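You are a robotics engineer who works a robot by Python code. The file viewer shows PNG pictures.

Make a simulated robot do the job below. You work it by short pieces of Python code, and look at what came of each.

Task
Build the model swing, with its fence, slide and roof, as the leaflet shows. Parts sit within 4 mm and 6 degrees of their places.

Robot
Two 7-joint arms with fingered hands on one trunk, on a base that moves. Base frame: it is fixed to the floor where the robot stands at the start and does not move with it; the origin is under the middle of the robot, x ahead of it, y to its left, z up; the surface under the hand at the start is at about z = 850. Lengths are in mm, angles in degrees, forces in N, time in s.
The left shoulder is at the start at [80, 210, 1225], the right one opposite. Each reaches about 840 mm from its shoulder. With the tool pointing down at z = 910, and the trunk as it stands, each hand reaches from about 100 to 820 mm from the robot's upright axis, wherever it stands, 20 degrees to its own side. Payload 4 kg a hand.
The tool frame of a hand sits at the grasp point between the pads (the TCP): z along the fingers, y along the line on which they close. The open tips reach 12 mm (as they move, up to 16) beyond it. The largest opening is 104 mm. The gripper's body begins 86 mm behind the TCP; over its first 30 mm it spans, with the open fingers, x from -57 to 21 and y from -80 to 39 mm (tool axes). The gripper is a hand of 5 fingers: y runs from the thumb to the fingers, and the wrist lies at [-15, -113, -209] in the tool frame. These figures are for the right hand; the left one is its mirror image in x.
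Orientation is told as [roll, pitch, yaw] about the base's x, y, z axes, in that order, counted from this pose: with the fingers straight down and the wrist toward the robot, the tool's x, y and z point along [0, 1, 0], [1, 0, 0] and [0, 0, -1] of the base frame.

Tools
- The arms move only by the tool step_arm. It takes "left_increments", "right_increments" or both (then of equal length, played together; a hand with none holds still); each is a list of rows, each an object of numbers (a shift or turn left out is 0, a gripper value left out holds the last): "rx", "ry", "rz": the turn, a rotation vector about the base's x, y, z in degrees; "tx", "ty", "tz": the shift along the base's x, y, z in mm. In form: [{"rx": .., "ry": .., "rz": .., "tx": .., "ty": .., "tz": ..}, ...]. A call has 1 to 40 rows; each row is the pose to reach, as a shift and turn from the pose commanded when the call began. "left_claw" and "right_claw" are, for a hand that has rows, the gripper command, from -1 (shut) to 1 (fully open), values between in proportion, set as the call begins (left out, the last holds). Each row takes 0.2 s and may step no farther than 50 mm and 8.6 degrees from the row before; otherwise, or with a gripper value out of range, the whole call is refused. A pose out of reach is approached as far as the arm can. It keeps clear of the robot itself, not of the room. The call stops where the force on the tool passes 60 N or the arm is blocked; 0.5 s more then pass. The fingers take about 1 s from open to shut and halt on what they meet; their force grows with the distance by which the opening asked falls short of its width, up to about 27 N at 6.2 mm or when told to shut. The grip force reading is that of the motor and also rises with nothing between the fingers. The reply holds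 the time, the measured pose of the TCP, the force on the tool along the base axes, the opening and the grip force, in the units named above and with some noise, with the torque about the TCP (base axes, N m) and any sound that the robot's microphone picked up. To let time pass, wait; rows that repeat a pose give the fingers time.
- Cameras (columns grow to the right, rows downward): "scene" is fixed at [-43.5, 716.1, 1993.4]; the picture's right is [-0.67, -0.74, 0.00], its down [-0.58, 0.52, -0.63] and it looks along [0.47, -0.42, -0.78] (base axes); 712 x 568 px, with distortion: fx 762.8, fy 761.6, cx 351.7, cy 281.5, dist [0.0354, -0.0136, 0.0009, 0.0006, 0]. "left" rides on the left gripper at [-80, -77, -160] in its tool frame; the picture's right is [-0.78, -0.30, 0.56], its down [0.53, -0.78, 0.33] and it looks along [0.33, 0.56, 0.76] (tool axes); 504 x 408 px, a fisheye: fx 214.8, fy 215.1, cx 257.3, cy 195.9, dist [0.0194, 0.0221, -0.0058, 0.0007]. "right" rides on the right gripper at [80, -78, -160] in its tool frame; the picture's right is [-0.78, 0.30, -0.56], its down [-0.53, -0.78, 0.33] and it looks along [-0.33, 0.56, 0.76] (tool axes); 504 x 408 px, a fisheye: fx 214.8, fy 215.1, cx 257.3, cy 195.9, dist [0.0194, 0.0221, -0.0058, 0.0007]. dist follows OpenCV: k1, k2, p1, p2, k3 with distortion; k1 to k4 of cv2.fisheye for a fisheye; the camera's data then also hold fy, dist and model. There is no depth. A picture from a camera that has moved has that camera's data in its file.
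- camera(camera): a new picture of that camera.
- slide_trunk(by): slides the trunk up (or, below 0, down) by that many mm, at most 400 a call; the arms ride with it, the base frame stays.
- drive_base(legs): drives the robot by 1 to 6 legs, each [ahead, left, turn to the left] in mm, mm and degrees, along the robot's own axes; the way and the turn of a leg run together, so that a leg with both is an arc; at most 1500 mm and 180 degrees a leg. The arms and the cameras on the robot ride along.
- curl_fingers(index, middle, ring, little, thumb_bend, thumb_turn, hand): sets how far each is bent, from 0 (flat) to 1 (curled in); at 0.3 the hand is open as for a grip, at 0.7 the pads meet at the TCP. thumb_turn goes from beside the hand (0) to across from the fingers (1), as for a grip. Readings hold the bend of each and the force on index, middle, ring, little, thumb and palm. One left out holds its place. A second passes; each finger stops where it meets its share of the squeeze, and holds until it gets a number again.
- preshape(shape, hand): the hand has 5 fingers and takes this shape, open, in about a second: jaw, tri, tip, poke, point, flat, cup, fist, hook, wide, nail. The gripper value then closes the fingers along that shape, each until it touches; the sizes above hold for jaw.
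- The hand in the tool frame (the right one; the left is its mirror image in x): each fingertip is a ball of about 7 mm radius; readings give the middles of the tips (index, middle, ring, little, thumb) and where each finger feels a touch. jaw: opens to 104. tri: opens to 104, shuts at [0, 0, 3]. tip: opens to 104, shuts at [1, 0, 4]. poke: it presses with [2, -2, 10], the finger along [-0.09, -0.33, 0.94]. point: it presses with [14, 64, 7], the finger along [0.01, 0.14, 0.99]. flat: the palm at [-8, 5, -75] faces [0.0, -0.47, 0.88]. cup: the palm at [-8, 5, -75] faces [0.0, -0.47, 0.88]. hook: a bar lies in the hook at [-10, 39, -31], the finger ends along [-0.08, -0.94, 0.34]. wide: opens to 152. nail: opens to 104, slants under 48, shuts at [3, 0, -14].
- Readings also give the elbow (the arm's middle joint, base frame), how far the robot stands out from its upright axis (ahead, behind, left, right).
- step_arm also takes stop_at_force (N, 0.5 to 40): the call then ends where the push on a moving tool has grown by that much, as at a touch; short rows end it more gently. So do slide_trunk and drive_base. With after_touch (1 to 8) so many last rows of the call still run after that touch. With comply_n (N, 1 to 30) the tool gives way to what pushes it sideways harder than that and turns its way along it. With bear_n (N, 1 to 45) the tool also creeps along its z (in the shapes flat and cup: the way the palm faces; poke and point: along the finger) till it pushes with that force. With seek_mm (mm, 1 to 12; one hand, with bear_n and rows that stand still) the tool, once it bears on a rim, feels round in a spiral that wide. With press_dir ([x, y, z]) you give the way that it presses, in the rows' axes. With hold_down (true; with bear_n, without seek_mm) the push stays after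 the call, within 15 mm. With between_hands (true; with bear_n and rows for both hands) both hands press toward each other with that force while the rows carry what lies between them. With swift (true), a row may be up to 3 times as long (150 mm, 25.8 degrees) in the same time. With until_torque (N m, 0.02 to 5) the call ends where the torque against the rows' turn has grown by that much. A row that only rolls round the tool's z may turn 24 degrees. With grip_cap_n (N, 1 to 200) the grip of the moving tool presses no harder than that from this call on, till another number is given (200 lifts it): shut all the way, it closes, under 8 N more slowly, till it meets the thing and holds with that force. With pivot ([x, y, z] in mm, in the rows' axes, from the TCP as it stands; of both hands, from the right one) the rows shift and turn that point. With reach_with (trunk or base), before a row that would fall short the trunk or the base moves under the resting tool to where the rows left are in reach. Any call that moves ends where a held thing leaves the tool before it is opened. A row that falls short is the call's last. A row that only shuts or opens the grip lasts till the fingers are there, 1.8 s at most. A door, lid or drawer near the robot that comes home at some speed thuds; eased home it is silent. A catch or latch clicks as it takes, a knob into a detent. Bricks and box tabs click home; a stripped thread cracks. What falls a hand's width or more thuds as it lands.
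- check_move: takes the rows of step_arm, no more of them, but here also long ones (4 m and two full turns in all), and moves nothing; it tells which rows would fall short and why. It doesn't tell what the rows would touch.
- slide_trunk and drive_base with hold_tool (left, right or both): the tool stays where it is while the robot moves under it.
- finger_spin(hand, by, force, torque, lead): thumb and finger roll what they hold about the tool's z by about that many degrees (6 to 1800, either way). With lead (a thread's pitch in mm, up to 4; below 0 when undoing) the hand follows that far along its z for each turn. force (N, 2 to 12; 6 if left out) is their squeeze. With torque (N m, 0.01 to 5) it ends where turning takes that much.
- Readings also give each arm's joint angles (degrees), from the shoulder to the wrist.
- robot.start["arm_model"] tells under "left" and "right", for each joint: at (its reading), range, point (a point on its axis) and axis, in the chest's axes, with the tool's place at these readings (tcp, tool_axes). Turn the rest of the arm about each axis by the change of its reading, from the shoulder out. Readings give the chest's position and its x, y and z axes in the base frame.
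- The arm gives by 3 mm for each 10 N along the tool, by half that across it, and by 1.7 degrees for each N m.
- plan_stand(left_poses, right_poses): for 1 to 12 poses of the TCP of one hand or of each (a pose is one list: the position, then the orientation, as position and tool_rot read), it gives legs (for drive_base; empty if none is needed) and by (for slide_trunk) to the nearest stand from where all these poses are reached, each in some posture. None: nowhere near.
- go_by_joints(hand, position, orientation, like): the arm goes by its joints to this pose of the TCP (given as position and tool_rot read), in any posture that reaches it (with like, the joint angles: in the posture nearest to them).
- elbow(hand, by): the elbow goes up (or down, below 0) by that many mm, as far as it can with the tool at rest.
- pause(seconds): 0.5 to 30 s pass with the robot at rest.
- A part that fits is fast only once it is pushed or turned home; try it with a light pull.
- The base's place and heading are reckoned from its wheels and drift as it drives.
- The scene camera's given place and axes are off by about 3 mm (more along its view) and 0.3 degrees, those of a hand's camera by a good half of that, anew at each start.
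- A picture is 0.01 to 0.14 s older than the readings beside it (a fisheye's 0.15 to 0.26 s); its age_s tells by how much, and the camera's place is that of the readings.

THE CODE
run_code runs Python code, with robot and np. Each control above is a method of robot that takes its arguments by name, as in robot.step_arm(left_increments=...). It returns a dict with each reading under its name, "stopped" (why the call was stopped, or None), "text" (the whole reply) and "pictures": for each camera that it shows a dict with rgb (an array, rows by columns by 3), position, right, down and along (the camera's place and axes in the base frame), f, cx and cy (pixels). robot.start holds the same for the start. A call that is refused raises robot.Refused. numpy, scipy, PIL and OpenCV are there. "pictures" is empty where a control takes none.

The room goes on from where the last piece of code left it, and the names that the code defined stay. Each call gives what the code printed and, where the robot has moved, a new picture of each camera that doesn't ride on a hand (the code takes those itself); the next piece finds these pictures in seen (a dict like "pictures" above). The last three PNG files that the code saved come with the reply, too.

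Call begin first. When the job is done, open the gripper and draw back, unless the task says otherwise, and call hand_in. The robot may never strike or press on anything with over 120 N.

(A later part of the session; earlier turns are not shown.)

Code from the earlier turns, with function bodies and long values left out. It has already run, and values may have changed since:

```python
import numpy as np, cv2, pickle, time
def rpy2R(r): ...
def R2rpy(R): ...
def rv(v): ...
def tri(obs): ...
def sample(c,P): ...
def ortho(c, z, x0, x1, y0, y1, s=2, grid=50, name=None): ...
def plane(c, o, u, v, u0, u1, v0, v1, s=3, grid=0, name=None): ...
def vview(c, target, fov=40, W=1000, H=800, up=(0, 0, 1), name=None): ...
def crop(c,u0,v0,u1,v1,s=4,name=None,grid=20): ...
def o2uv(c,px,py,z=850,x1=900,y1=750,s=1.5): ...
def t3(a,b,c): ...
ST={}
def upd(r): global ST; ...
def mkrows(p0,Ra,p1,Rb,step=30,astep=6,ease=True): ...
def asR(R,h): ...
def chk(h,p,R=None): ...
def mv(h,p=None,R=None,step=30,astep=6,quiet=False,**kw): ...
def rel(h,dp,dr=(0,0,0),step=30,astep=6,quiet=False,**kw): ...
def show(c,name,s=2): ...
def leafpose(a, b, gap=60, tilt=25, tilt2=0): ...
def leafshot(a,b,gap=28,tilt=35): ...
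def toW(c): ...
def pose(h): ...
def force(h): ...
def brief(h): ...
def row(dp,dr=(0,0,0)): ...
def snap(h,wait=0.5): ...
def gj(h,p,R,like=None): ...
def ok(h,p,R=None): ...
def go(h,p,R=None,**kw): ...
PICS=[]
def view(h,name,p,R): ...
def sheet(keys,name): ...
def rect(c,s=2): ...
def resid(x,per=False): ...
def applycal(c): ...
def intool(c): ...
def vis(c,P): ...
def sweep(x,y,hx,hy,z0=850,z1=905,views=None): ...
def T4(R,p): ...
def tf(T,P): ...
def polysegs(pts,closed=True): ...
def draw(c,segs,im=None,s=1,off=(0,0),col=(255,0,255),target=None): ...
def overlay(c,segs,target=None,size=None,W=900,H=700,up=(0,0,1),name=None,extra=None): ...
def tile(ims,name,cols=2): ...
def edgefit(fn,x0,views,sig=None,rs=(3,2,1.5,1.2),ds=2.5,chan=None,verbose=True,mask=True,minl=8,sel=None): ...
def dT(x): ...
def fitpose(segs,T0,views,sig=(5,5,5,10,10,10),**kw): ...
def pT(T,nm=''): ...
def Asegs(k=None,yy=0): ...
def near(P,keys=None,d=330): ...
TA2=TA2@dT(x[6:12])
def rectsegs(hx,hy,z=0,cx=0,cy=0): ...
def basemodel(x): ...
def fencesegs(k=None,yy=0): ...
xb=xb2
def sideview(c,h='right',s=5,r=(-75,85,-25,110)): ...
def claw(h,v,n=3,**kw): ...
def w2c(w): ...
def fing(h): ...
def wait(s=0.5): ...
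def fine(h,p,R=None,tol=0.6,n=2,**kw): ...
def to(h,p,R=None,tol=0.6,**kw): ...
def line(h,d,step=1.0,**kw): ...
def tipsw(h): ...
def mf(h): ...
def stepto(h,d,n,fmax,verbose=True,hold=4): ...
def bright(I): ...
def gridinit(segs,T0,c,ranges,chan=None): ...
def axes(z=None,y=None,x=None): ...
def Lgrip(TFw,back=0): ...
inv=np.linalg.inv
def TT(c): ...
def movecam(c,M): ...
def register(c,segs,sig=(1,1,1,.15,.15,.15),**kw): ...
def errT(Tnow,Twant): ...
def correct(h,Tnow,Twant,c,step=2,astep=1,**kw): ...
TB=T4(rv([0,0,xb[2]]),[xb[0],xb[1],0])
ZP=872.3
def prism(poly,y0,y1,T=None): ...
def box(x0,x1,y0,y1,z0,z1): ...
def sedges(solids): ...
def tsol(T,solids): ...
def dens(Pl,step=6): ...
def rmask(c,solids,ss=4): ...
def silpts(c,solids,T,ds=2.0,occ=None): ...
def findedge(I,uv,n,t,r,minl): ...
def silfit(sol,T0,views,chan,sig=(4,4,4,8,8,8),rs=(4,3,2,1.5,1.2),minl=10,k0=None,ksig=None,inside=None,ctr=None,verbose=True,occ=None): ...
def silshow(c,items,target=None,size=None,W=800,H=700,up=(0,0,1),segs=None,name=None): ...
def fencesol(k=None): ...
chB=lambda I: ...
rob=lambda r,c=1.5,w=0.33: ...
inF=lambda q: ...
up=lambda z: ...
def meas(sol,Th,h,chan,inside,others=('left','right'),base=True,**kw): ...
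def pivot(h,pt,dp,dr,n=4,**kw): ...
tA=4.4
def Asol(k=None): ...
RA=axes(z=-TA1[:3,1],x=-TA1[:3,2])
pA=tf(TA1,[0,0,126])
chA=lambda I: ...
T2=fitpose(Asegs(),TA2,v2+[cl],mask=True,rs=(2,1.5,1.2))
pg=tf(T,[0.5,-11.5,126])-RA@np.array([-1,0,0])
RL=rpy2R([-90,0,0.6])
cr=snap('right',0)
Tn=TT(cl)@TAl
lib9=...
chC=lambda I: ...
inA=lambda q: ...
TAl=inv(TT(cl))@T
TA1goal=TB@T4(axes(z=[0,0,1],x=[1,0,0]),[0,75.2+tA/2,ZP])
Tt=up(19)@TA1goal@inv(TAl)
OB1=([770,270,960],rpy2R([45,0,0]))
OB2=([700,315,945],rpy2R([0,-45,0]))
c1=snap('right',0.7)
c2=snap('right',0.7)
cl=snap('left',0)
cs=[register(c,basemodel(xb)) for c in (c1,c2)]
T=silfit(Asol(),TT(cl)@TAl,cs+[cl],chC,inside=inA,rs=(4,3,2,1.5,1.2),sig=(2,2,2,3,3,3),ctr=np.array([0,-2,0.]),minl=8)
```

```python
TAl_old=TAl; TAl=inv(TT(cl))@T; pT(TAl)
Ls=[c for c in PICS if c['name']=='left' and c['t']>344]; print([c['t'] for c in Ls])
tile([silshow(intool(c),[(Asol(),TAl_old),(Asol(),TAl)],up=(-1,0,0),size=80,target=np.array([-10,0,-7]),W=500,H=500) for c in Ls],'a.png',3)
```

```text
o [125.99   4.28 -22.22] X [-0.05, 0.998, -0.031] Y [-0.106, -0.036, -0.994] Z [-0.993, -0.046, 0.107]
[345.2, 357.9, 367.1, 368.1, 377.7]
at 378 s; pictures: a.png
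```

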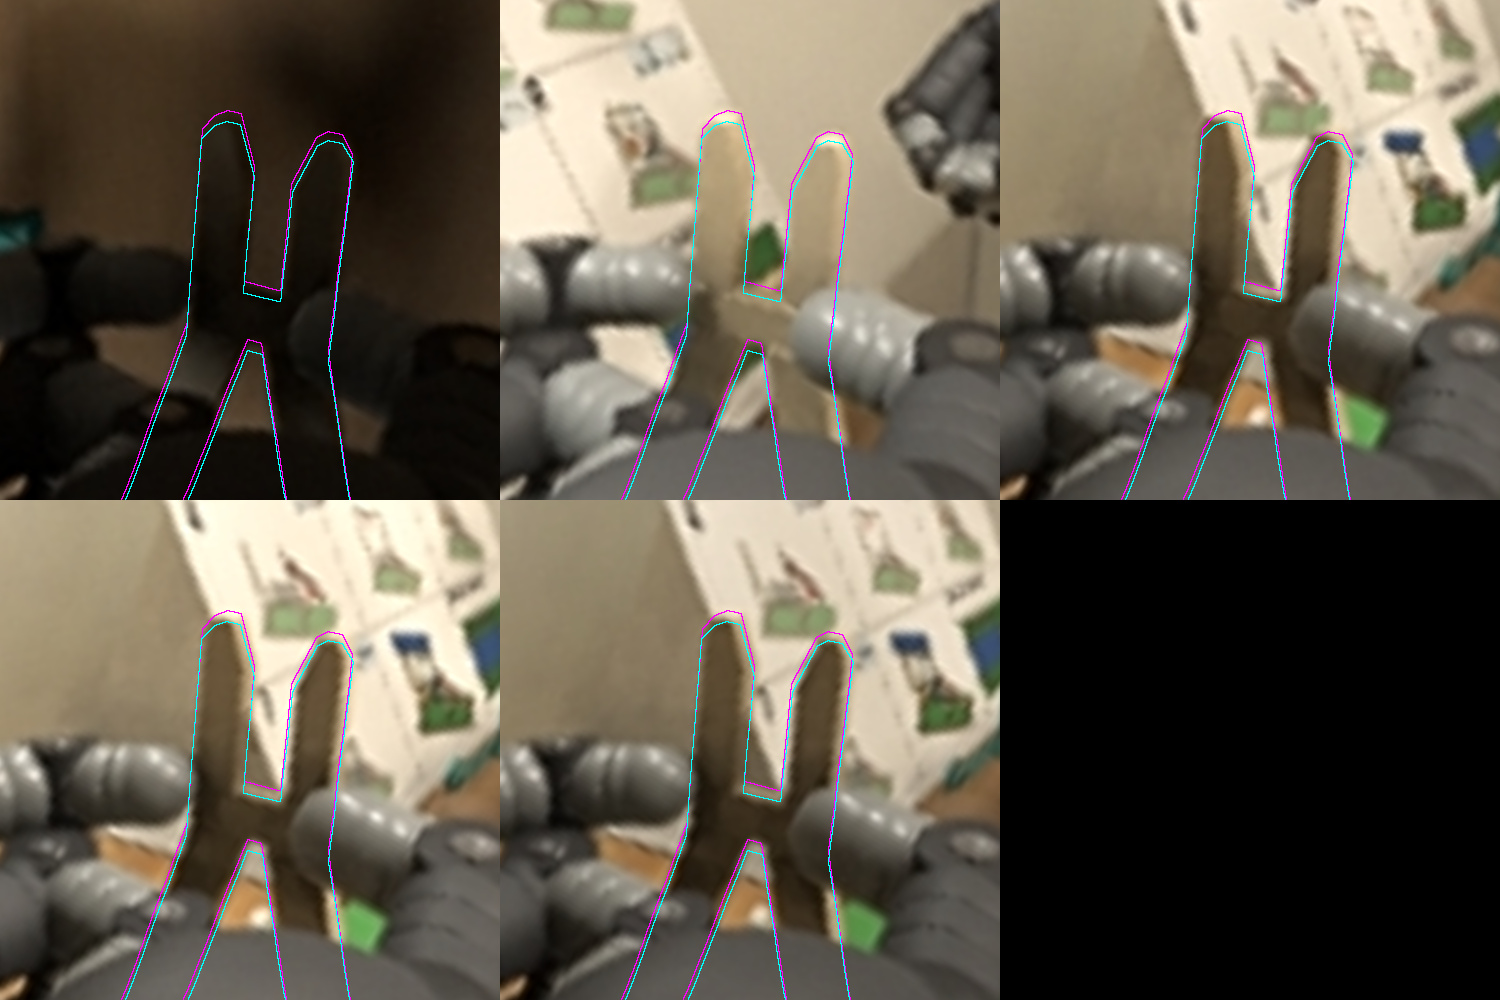

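```python
correct('left',T,up(16.5)@TA1goal,cl,step=2)
c2=snap('right',0.8); go('right',*OB1,step=20,quiet=True); c1=snap('right',0.7); cl=snap('left',0)
cs=[register(c,basemodel(xb),verbose=False) for c in (c1,c2)]
T,k=silfit(Asol,up(16.5)@TA1goal,cs,chC,k0=[tA],ksig=[.5],inside=inA,rs=(2,1.5,1.2),sig=(2,2,2,3,3,3),ctr=np.array([0,-2,0.]),minl=8); pT(T); print(errT(T,TA1goal))
tile([silshow(c,[(Asol(),T)],size=110,target=[745,426,890],segs=basemodel(xb)) for c in cs],'a.png')
```

```text
correct [-0.07 -2.78 -0.53] [-2.45 -1.34 -1.51]
sil [-3.65  0.61  0.69  0.29  1.69 -0.68  3.8   0.1 ] n [393, 233] med [0.14, 0.14] sd [0.16 0.18 0.19 0.11 0.09 0.2 ]
 o [740.88 428.88 889.5 ] X [1.0, -0.001, -0.03] Y [0.001, 1.0, 0.005] Z [0.03, -0.005, 1.0]
(array([  3.63,  -0.57, -17.2 ]), array([-0.27, -1.7 ,  0.68]))
at 384 s; pictures: scene, a.png
```

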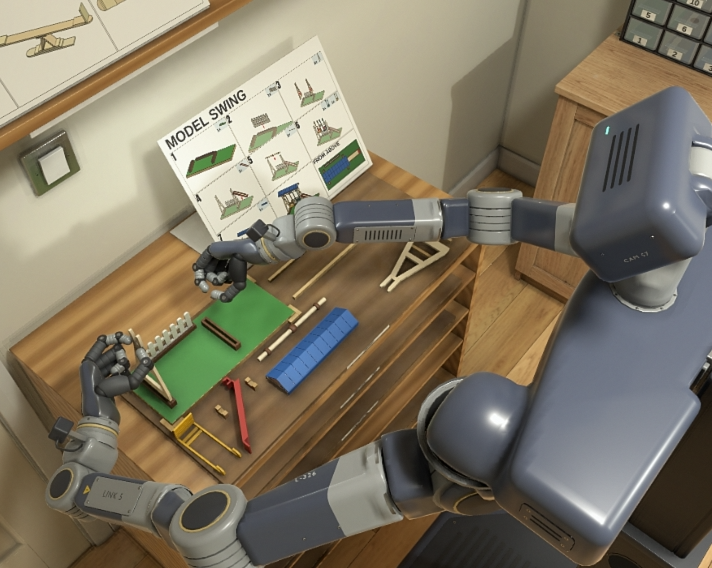

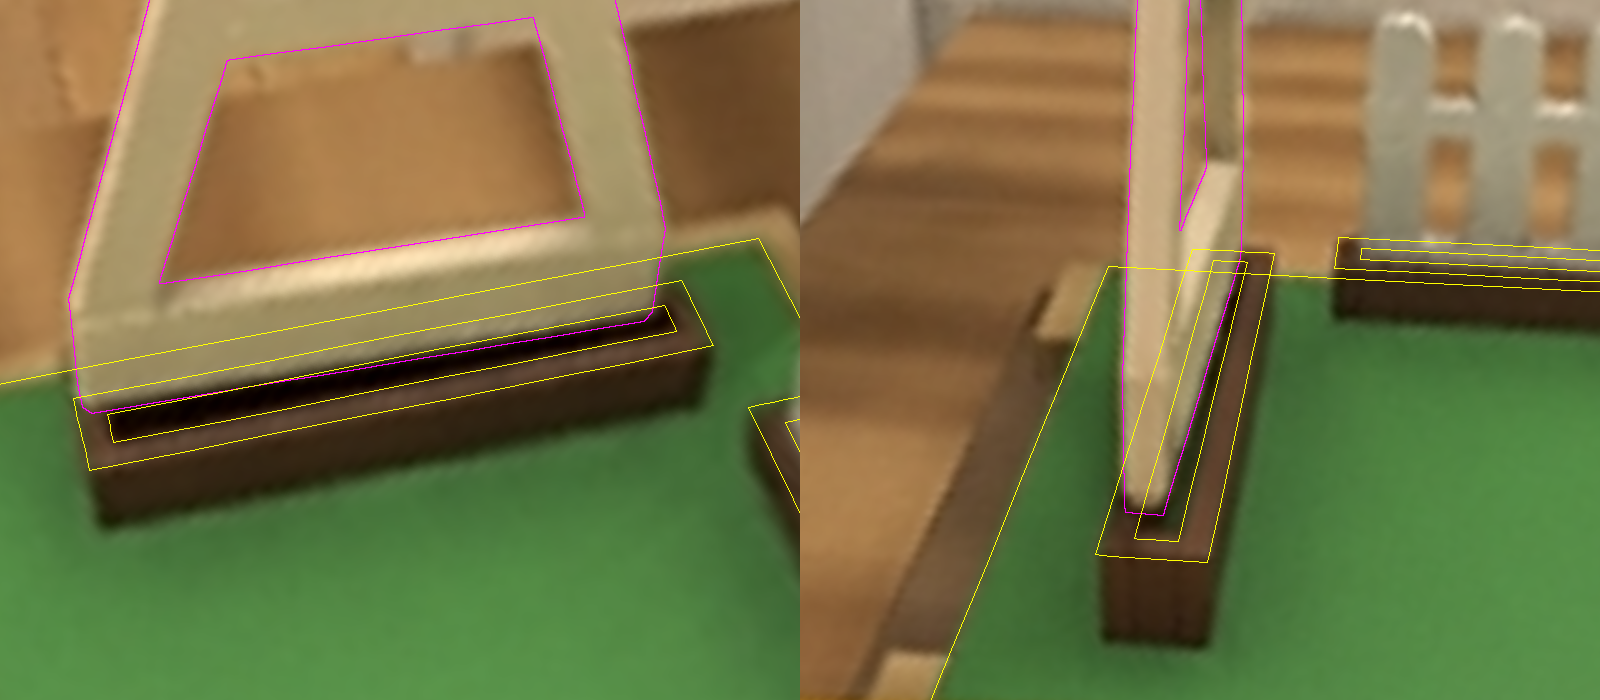

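```python
print(cl['TP'],R2rpy(cl['TR']),ST['left_joint angles']); pT(TAl); pT(inv(TT(cl))@T); fing('left')
for c in [c for c in PICS if c['name']=='left' and c['t']>360]: print(c['t'],c['TP'],R2rpy(c['TR']))
Ls=[c for c in PICS if c['name']=='left' and c['t']>370]
tile([silshow(intool(c),[(Asol(),TAl)],up=(-1,0,0),size=200,target=np.array([50,0,-7]),W=700,H=900) for c in Ls],'a.png',2)
```

```text
[ 746.25  419.83 1016.91] [-96.2    2.26  -1.27] [48.4, 71.1, -115.8, 30.0, 25.5, 75.3, 154.0]
 o [125.99   4.28 -22.22] X [-0.05, 0.998, -0.031] Y [-0.106, -0.036, -0.994] Z [-0.993, -0.046, 0.107]
 o [125.82  -0.54 -22.66] X [-0.012, 1.0, -0.02] Y [-0.112, -0.021, -0.993] Z [-0.994, -0.01, 0.112]
w 17.0 g 7.0 tips [[-3.1, 16.9, -12.5], [9.8, -3.2, -57.4], [24.3, -4.3, -65.0], [38.0, -6.0, -71.0], [-1.1, -17.9, -15.2]] ff [7.6, 0.0, 0.1, 0.1, 7.7, 0.1]
367.1 [ 745.99  421.46 1017.31] [-93.63   3.93  -0.34]
368.1 [ 745.91  420.41 1017.  ] [-93.72   3.98   0.21]
377.7 [ 746.01  422.5  1017.04] [-93.73   4.02   0.2 ]
384.0 [ 746.25  419.83 1016.91] [-96.2    2.26  -1.27]
at 384 s; pictures: a.png
```

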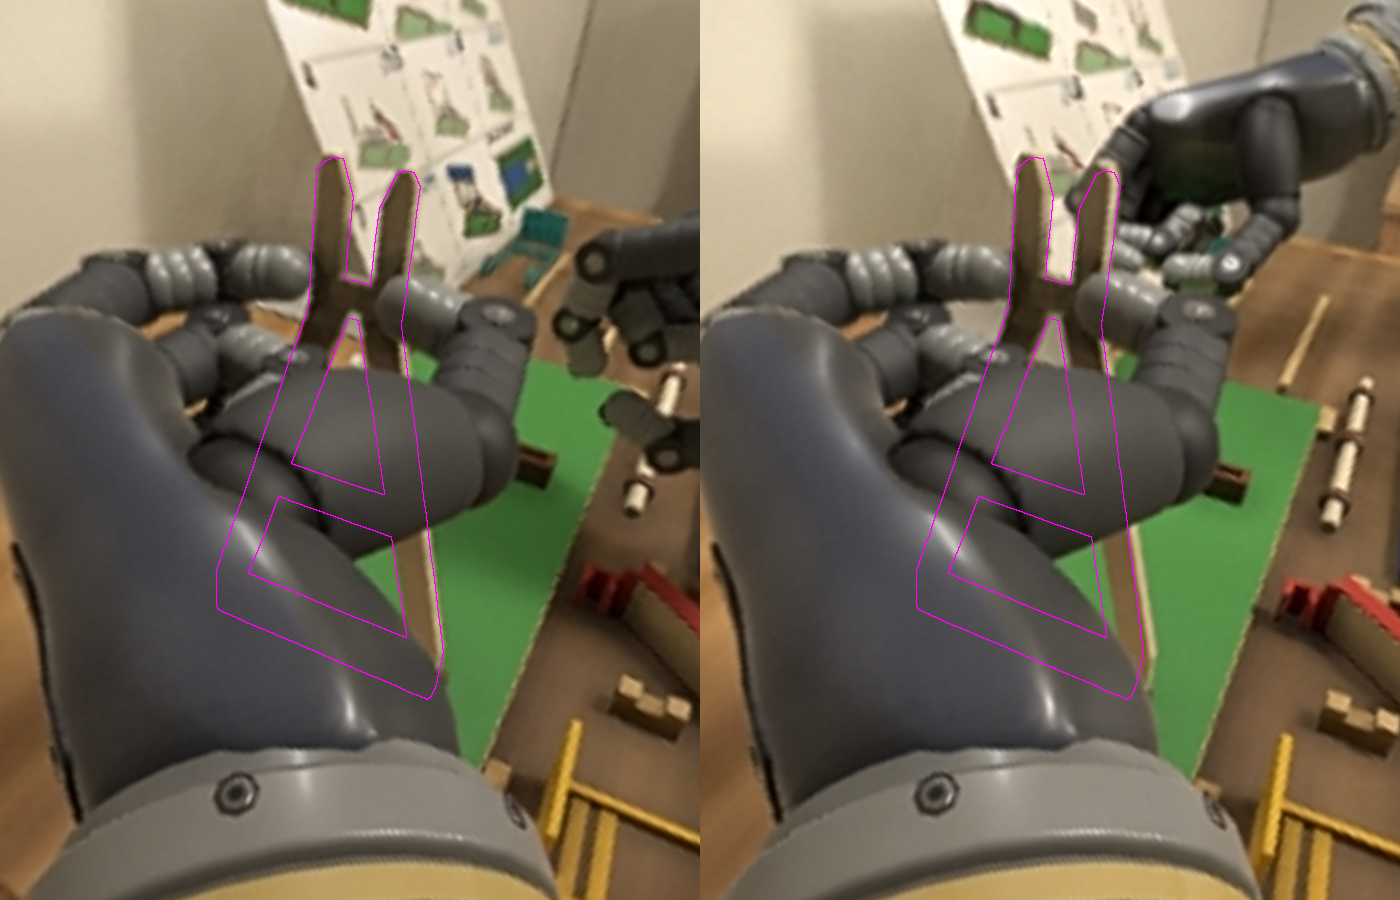

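```python
tA=4.0; TA1goal=TB@T4(axes(z=[0,0,1],x=[1,0,0]),[0,75.1+tA/2,ZP])
TAl=inv(TT(cl))@T
correct('left',T,up(15.5)@TA1goal,cl,step=2)
c1=register(snap('right',0.7),basemodel(xb),verbose=False); cl=snap('left',0)
T=silfit(Asol(),up(15.5)@TA1goal,[c1],chC,inside=inA,rs=(3,2,1.5,1.2),sig=(2,.4,1,.4,2,.5),ctr=np.array([0,-2,0.]),minl=8); print(errT(T,TA1goal)); pT(inv(TT(cl))@T); fing('left')
silshow(c1,[(Asol(),T)],size=110,target=[745,426,890],segs=basemodel(xb),name='a.png')
```

```text
correct [-0.04 -0.23 -1.56] [-0.27 -1.7   0.68]
sil [ 2.5  -0.08  0.61  0.48 -1.19 -0.36  0.09] n [396] med [0.14] sd [0.18 0.33 0.36 0.27 0.1  0.39]
(array([ -2.51,   0.05, -16.13]), array([-0.49,  1.19,  0.36]))
 o [125.26   2.07 -24.11] X [-0.035, 0.999, -0.014] Y [-0.123, -0.018, -0.992] Z [-0.992, -0.033, 0.124]
w 17.0 g 7.0 tips [[-3.1, 16.9, -12.5], [9.8, -3.2, -57.4], [24.3, -4.3, -65.0], [38.0, -6.0, -71.0], [-1.1, -17.9, -15.2]] ff [7.9, 0.1, 0.0, 0.1, 7.8, 0.0]
at 386 s; pictures: scene, a.png
```

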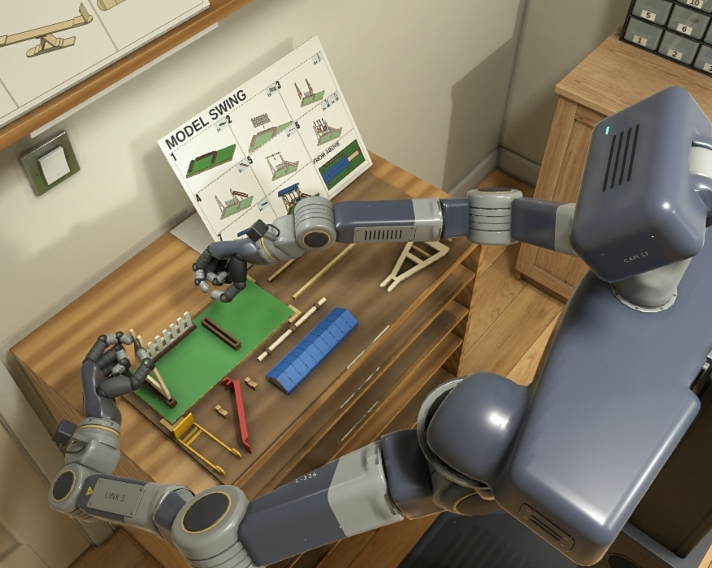

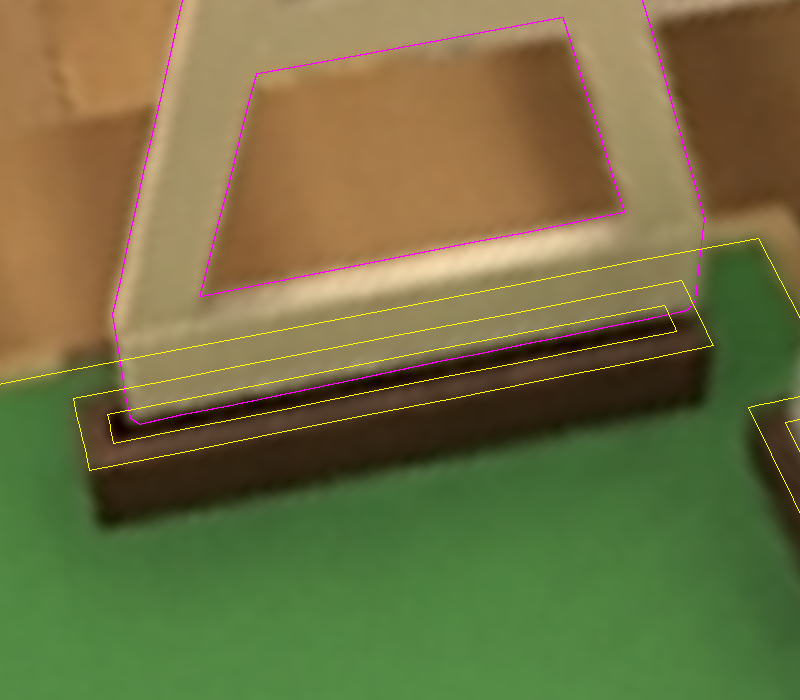

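```python
def quick(T0,sig=(3,.4,1,.4,2,.5)):
    c=register(snap('right',0.5),basemodel(xb),verbose=False)
    return silfit(Asol(),T0,[c],chC,inside=inA,rs=(4,3,2,1.5,1.2),sig=sig,ctr=np.array([0,-2,0.]),minl=8,verbose=False),c
for i in range(5):
    T,c1=quick(up(15.5)@TA1goal); print(ST['time_s'],errT(T,TA1goal),ST['left_gripper_width'],pose('left')[0],R2rpy(pose('left')[1]))
```

```text
386.2 (array([ -2.52,   0.03, -16.25]), array([-0.45,  1.17,  0.36])) 17.0 [ 746.03  417.23 1015.8 ] [-96.7   0.7  -0.8]
386.7 (array([ -2.53,   0.02, -16.24]), array([-0.46,  1.18,  0.38])) 17.0 [ 746.03  417.23 1015.8 ] [-96.7   0.7  -0.8]
387.2 (array([ -2.52,   0.04, -16.24]), array([-0.46,  1.17,  0.36])) 17.0 [ 746.03  417.23 1015.8 ] [-96.7   0.7  -0.8]
387.7 (array([ -2.53,   0.05, -16.24]), array([-0.46,  1.17,  0.37])) 17.0 [ 746.03  417.23 1015.8 ] [-96.7   0.7  -0.8]
388.2 (array([ -2.52,   0.05, -16.22]), array([-0.46,  1.17,  0.37])) 17.0 [ 746.03  417.23 1015.8 ] [-96.7   0.7  -0.8]
at 388 s; pictures: scene
```

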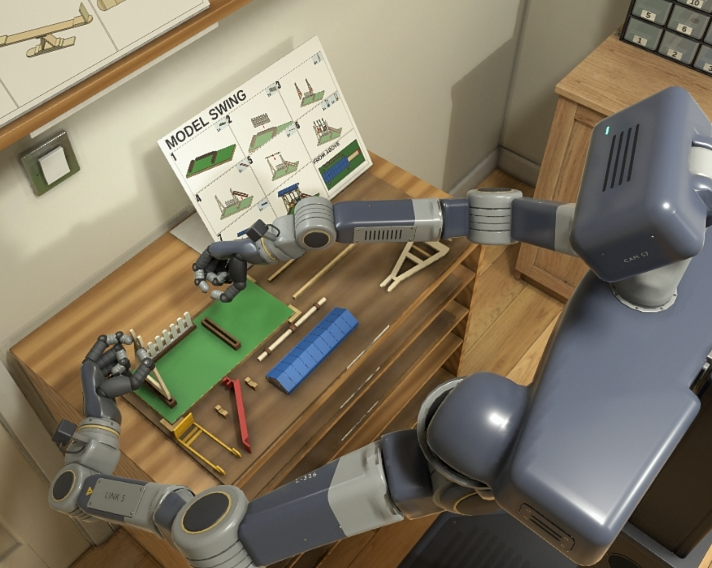

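```python
rel('left',[-2.4,0,-0.8],step=0.8,quiet=True)
T,c1=quick(up(15.5)@TA1goal); print(errT(T,TA1goal),pose('left')[0])
go('right',*OB2,step=20,quiet=True); c2=register(snap('right',0.7),basemodel(xb),verbose=False)
T=silfit(Asol(),T,[c1,c2],chC,inside=inA,rs=(2,1.5,1.2),sig=(2,2,2,3,3,3),ctr=np.array([0,-2,0.]),minl=8); print(errT(T,TA1goal))
tile([silshow(c,[(Asol(),T)],size=110,target=[745,426,890],segs=basemodel(xb)) for c in (c1,c2)],'a.png')
```

```text
(array([ -0.79,   0.15, -14.81]), array([-0.62,  1.19,  0.3 ])) [ 742.93  418.17 1012.5 ]
sil [-0.16 -0.52 -0.03 -0.51  0.13  0.93  0.07] n [392, 204] med [0.17, 0.12] sd [0.16 0.13 0.2  0.11 0.09 0.19]
(array([ -0.61,   0.68, -14.76]), array([-0.1 ,  1.07, -0.63]))
at 393 s; pictures: scene, a.png
```

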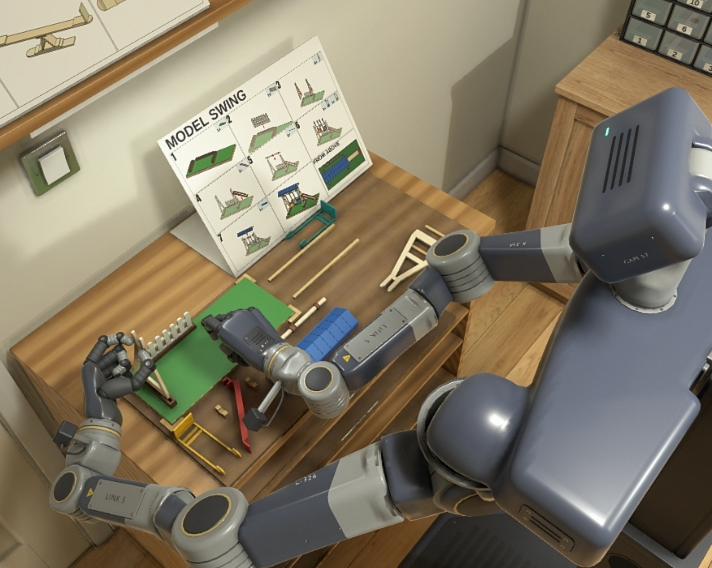

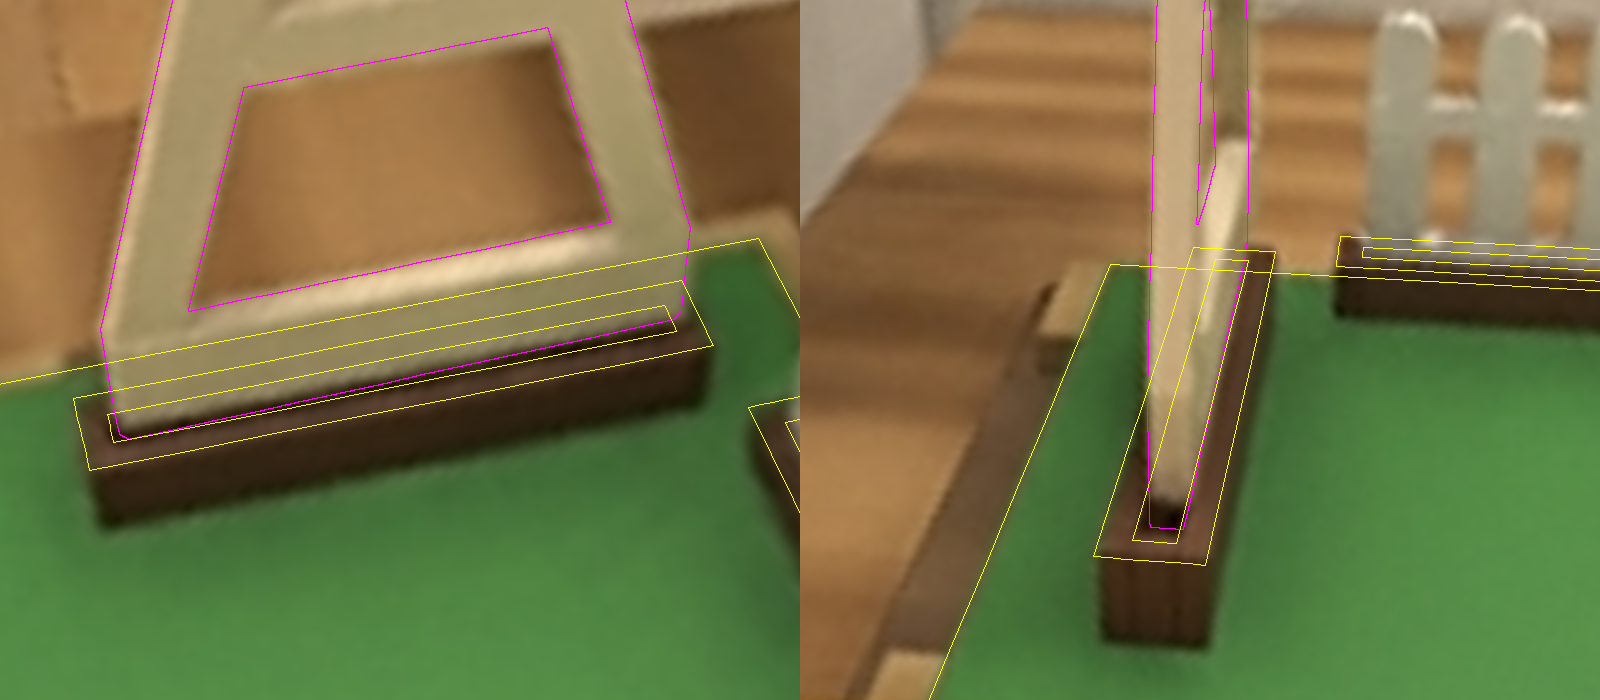

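```python
rel('left',[-0.5,0.7,0],[0,0,-0.5],quiet=True)
hit=stepto('left',[0,0,-1],7,1.2)
c2=register(snap('right',0.5),basemodel(xb),verbose=False); cl=snap('left',0)
silshow(c2,[(Asol(),up(7.7)@TA1goal)],size=200,target=[745,426,940],name='a.png',W=900,H=900)
```

```text
0 [ 742.97  419.18 1014.  ] F [-0.1  -0.48 -0.55] w 17.0 ff [7.4, 0.0, 0.0, 0.0, 7.4, 0.0] 
1 [ 743.55  419.7  1013.6 ] F [ 0.01 -0.26  0.29] w 17.0 ff [7.7, 0.0, 0.1, 0.0, 7.7, 0.0] 
2 [ 744.05  420.44 1011.2 ] F [ 0.13 -0.14  0.22] w 17.0 ff [7.9, 0.0, 0.1, 0.0, 7.7, 0.1] 
3 [ 742.73  419.62 1010.5 ] F [-0.14  0.11  0.04] w 17.0 ff [7.8, 0.1, 0.0, 0.0, 7.8, 0.0] 
4 [ 743.53  420.31 1008.7 ] F [-0.18 -0.07  0.25] w 17.0 ff [7.8, 0.0, 0.1, 0.1, 7.7, 0.0] 
5 [ 743.53  420.31 1008.3 ] F [-0.08 -0.14  0.41] w 17.0 ff [8.0, 0.0, 0.0, 0.0, 7.8, 0.0] 
6 [ 742.47  419.25 1006.1 ] F [-0.2  -0.39  0.1 ] w 17.0 ff [7.3, 0.0, 0.0, 0.0, 7.2, 0.0]
at 402 s; pictures: scene, a.png
```

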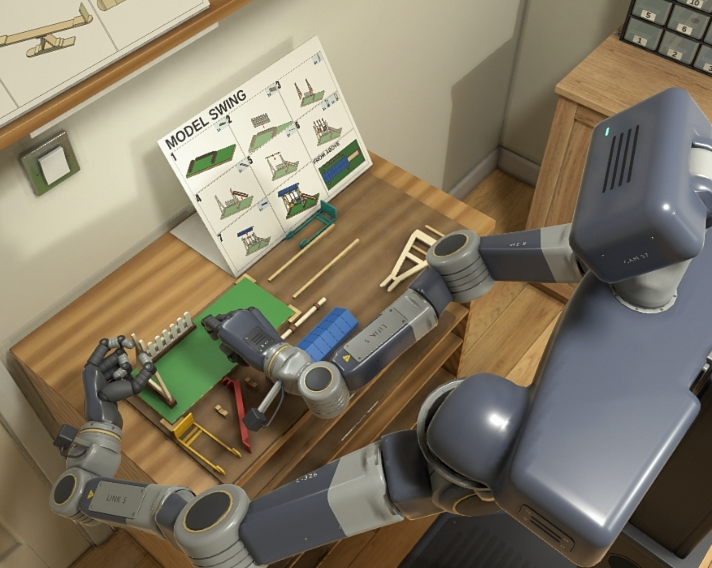

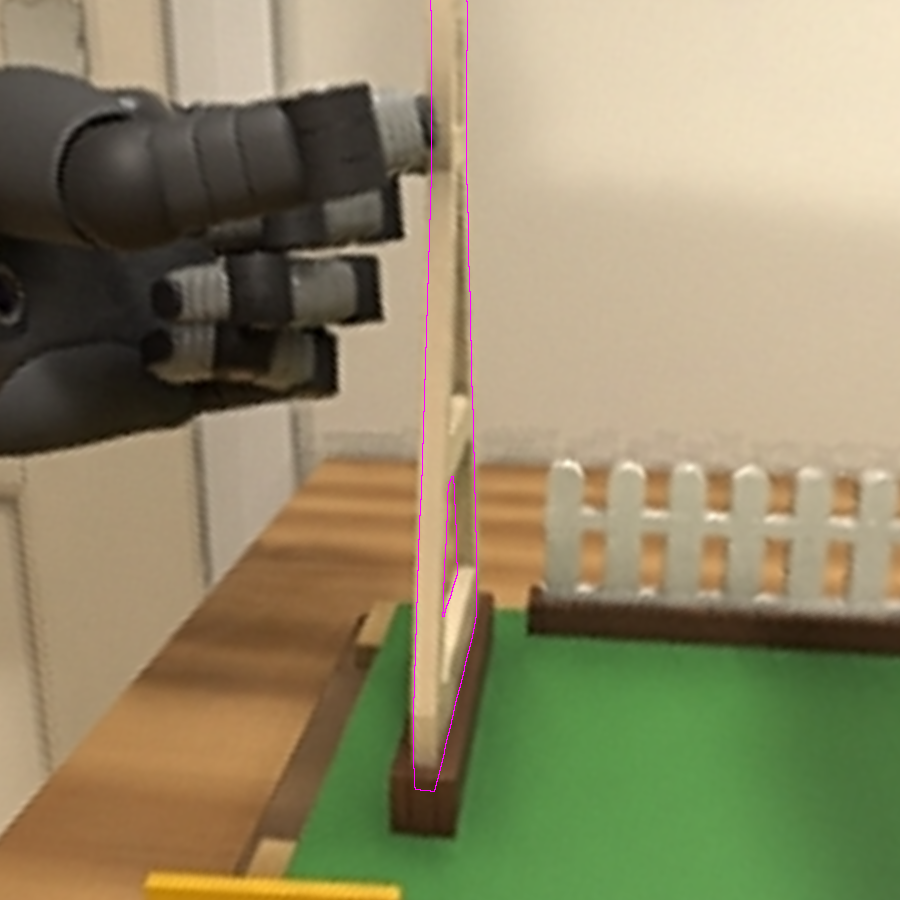

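```python
rel('left',[0.8,0,-3],step=1,quiet=True)
hit=stepto('left',[0,0,-1],8,1.8)
c2=register(snap('right',0.5),basemodel(xb),verbose=False)
go('right',*OB1,step=20,quiet=True); c1=register(snap('right',0.7),basemodel(xb),verbose=False)
occL=tsol(TB,[box(-44.3,44.3,68.6,81.8,872,885.4)])
T=silfit(Asol(),TA1goal,[c1,c2],chC,inside=inA,rs=(3,2,1.5,1.2),sig=(2,2,2,3,3,3),ctr=np.array([0,-2,0.]),minl=8,occ=occL); print(errT(T,TA1goal))
tile([silshow(c,[(Asol(),T)],size=200) for c in (c1,c2)],'a.png')
```

```text
0 [ 743.92  418.74 1003.4 ] F [0.11 0.07 0.04] w 17.0 ff [7.2, 0.1, 0.0, 0.1, 7.4, 0.0] 
1 [ 743.9   418.64 1003.1 ] F [-0.22  0.26  0.11] w 17.0 ff [7.3, 0.0, 0.1, 0.0, 7.3, 0.0] 
2 [ 743.96  419.04 1001.3 ] F [-0.    0.33 -0.03] w 17.0 ff [7.3, 0.0, 0.0, 0.0, 7.3, 0.0] 
3 [ 744.42  419.48 1001.1 ] F [-0.57  0.1   0.  ] w 17.0 ff [7.4, 0.1, 0.1, 0.1, 7.3, 0.0] 
4 [744.14 418.91 999.8 ] F [ 0.19 -0.25 -0.04] w 17.0 ff [7.2, 0.0, 0.0, 0.0, 7.3, 0.1] 
5 [743.89 418.54 998.9 ] F [ 0.74 -0.11  0.89] w 17.0 ff [7.5, 0.0, 0.0, 0.0, 7.1, 0.1] 
6 [744.34 418.88 998.6 ] F [1.14 0.08 2.72] w 17.0 ff [7.9, 0.1, 0.0, 0.0, 6.8, 0.1] 
sil [-0.11  0.32 -0.12  0.13 -0.65  0.21  0.12] n [317, 143] med [0.11, 0.12] sd [0.2  0.26 0.21 0.17 0.11 0.28]
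(array([ 0.12, -0.32,  0.11]), array([-0.13,  0.64, -0.21]))
at 414 s; pictures: scene, a.png
```

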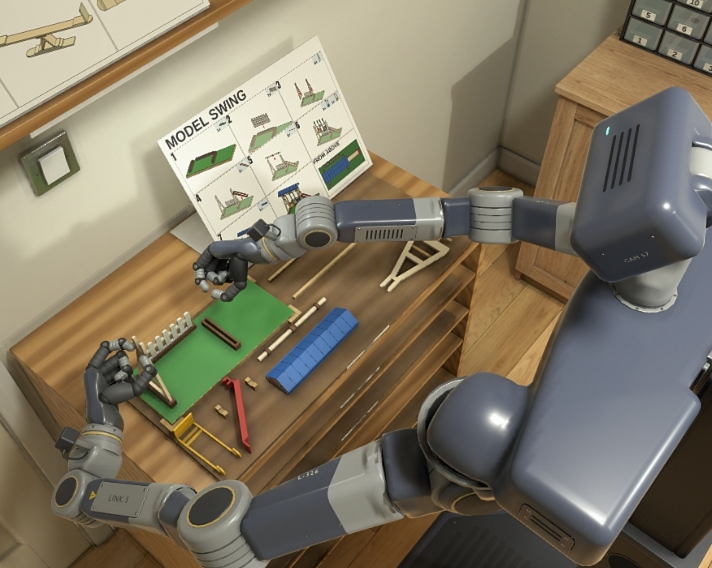

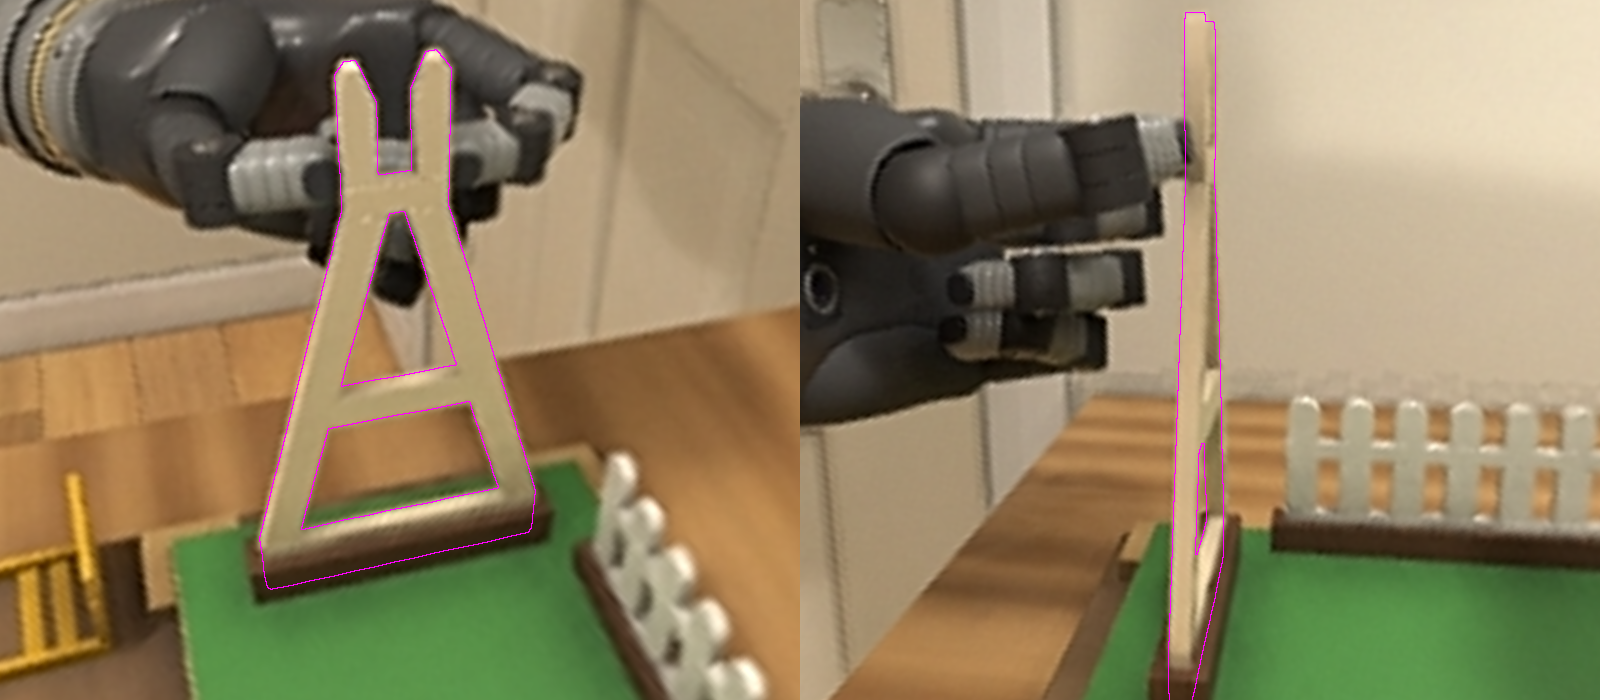

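```python
rel('left',[0.8,0,0.5],quiet=True)
claw('left',w2c(40),5); fing('left'); line('left',[0,40,0],3); line('left',[0,10,70],8)
c1=register(snap('right',0.7),basemodel(xb),verbose=False); cl=register(snap('left',0),basemodel(xb),verbose=False)
T=silfit(Asol(),TA1goal,[c1,cl],chC,inside=inA,rs=(3,2,1.5,1.2),sig=(2,.5,2,3,3,.5),ctr=np.array([0,-2,0.]),minl=8,occ=occL); print(errT(T,TA1goal)); TA1n=T
tile([silshow(c,[(Asol(),T)],size=220) for c in (c1,cl)],'a.png')
```

```text
w 41.8 g 0.1 tips [[-0.6, 26.7, -14.7], [9.0, -4.0, -46.8], [24.0, -6.9, -56.4], [36.1, -8.4, -60.9], [-0.5, -28.1, -15.2]] ff [0.0, 0.0, 0.0, 0.0, 0.0, 0.0]
left t 419.8 p [745.  459.4 997.3] rot [-96.7   0.9  -1.3] F [ 0.3 -0.2 -0.5] w 41.8 g 0.2 stop None
left t 421.9 p [ 745.1  469.6 1069.5] rot [-96.7   0.9  -1.4] F [-0.2 -0.1  0.1] w 41.8 g 0.1 stop None
sil [-0.16 -0.23  0.18  0.14 -0.09 -0.06  0.13] n [278, 115] med [0.09, 0.14] sd [0.18 0.37 0.21 0.3  0.12 0.42]
(array([ 0.15,  0.23, -0.18]), array([-0.14,  0.09,  0.06]))
at 423 s; pictures: scene, a.png
```

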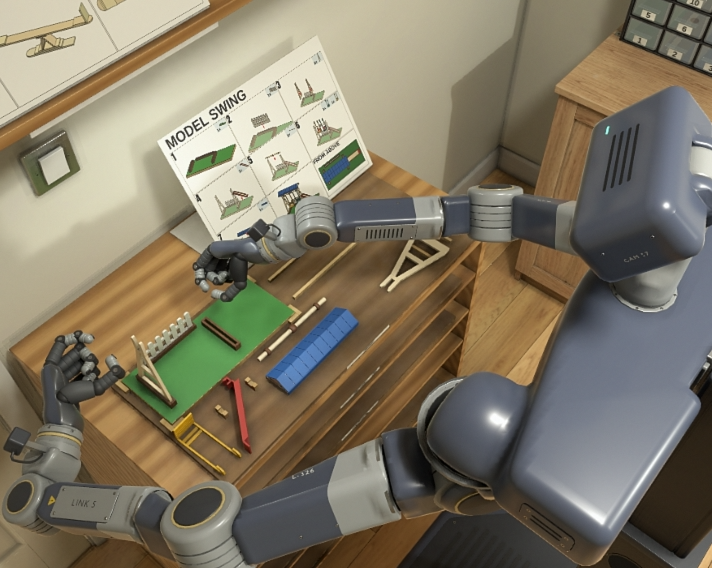

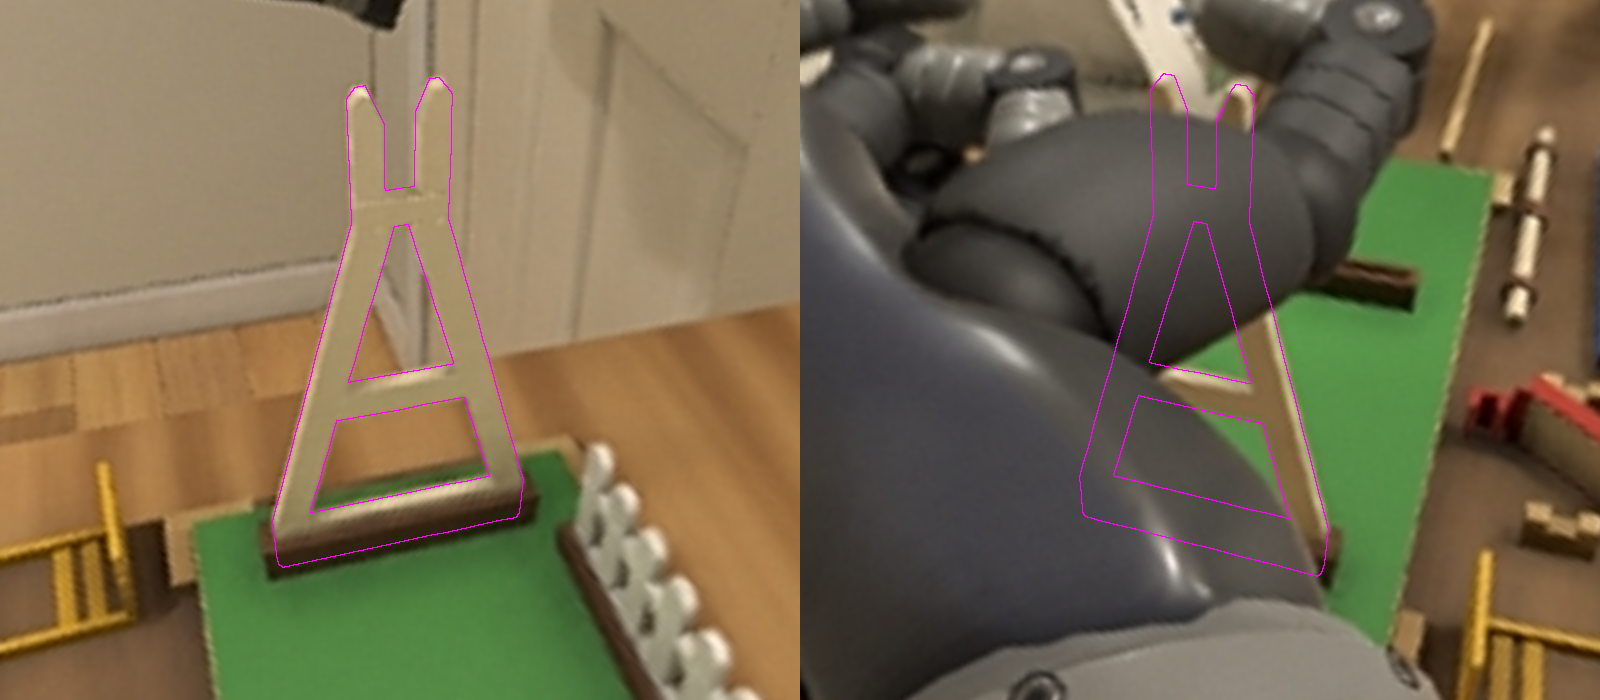

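```python
go('left',[640,470,1100],[-45,0,0],step=20); go('left',[600,400,1100],[0,0,0])
go('right',[680,150,1020],[20,0,0],step=20)
upd(robot.preshape(shape='nail',hand='right')); claw('right',w2c(36),4); fing('right')
TA2=T2
RA=axes(z=-TA2[:3,1],x=TA2[:3,2]); pA=tf(TA2,[0,0,126]); print(pA,R2rpy(RA))
go('right',pA+[0,0,90],RA)
cr=to('right',pA+TA2[:3,1]*15,RA)
T=fitpose(Asegs(),TA2,[cr],mask=False,rs=(2,1.5,1.2),sig=(1,.3,1,.2,.5,.5)); pT(T); pT(TA2)
overlay(cr,tf(T,Asegs()),size=220,name='a.png')
```

```text
left t 425.9 p [ 637.6  469.  1099.2] rot [-44.7  -0.2   0.2] F [0.2 0.7 0.4] w 41.8 g 0.0 stop None
left hand would fall short: row 1, 2, 3, 4, 5, 6 (row 1: the arm would meet the robot's body; short by 11.0 mm and 7.0 degrees; another posture of the arm reaches the last pose; with reach_with the robot looks for a place from which the rows are in reach)
Traceback (most recent call last):
  File "code66", line 2, in <module>
    go('left',[640,470,1100],[-45,0,0],step=20); go('left',[600,400,1100],[0,0,0])
                                                 ~~^^^^^^^^^^^^^^^^^^^^^^^^^^^^^^^
RuntimeError: unreachable
at 426 s; pictures: scene
```

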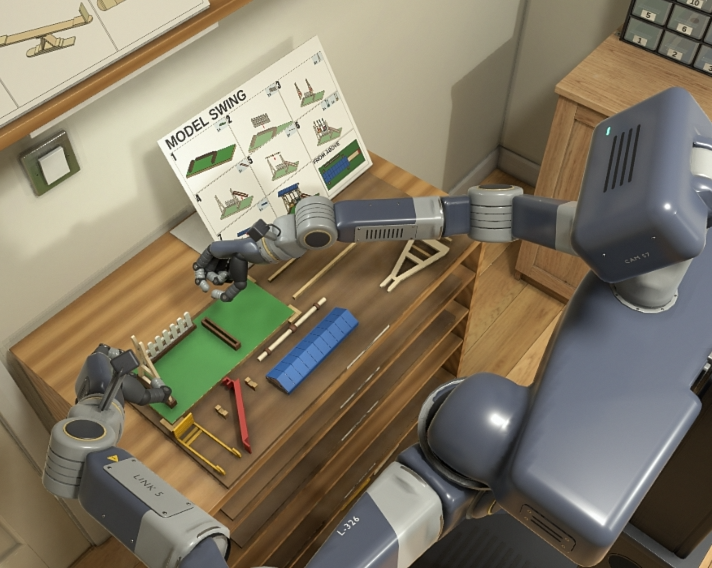

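```python
go('right',[680,150,1020],[20,0,0],step=20)
upd(robot.preshape(shape='nail',hand='right')); claw('right',w2c(36),4); fing('right')
TA2=T2
RA=axes(z=-TA2[:3,1],x=TA2[:3,2]); pA=tf(TA2,[0,0,126]); print(pA,R2rpy(RA))
go('right',pA+[0,0,90],RA)
cr=to('right',pA+TA2[:3,1]*15,RA)
T=fitpose(Asegs(),TA2,[cr],mask=False,rs=(2,1.5,1.2),sig=(1,.3,1,.2,.5,.5)); pT(T); pT(TA2)
overlay(cr,tf(T,Asegs()),size=220,name='a.png')
print(ST['left_joint angles'],ST['left_elbow']); print(chk('left',[600,400,1100],[0,0,0])); print(chk('left',[640,400,1100],[0,-20,0]))
```

```text
right t 428.5 p [ 679.2  147.7 1020. ] rot [19.9  0.2 -0.3] F [ 0.4 -0.2 -1. ] w 8.5 g 0.0 stop None
w 36.1 g 0.0 tips [[2.4, 24.9, -13.3], [-9.4, -3.8, -46.9], [-25.5, -7.7, -54.6], [-36.9, -8.1, -62.8], [1.2, -25.6, -14.9]] ff [0.0, 0.0, 0.0, 0.0, 0.1, 0.1]
[595.46 -31.37 868.03] [-3.22  0.2   0.21]
right t 433.7 p [595.8 -30.7 959.2] rot [-2.9  0.   0.2] F [-0.4  0.7  0.1] w 36.1 g 0.0 stop None
right at [595.25 -30.99 883.22] [-3.12  0.33  0.19] err [ 0.26  0.46 -0.22]
fit [ 0.36  0.13 -0.15  0.01  0.33  0.03] n [126] med px [0.19]
 o [ 595.59 -157.32  875.24] X [-1.0, -0.009, 0.004] Y [0.004, 0.056, 0.998] Z [-0.01, 0.998, -0.056]
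 o [ 595.95 -157.17  875.1 ] X [-1.0, -0.004, 0.003] Y [0.003, 0.056, 0.998] Z [-0.004, 0.998, -0.056]
[81.3, 103.4, -102.5, 81.9, -22.5, 47.4, 168.2] [134.2, 658.0, 1297.1]
left hand would fall short: row 1, 2, 3, 4, 5, 6 (row 1: the arm would meet the robot's body; short by 11.0 mm and 7.0 degrees; another posture of the arm reaches the last pose; with reach_with the robot looks for a place from which the rows are in reach)
left fingertips at the last pose, as now bent (base frame): [[567.0, 484.0, 1114.0], [535.0, 490.0, 1147.0], [530.0, 505.0, 1156.0], [526.0, 516.0, 1161.0], [513.0, 477.0, 1115.0]]
left hand would fall short: row 1, 2, 3, 4, 5, 6, 7 (row 1: the arm would meet the robot's body; short by 5.0 mm and 4.0 degrees; another posture of the arm reaches the last pose; with reach_with the robot looks for a place from which the rows are in reach)
left fingertips at the last pose, as now bent (base frame): [[600.0, 489.0, 1122.0], [559.0, 493.0, 1142.0], [551.0, 508.0, 1150.0], [546.0, 519.0, 1154.0], [549.0, 482.0, 1104.0]]
at 437 s; pictures: scene, a.png
```

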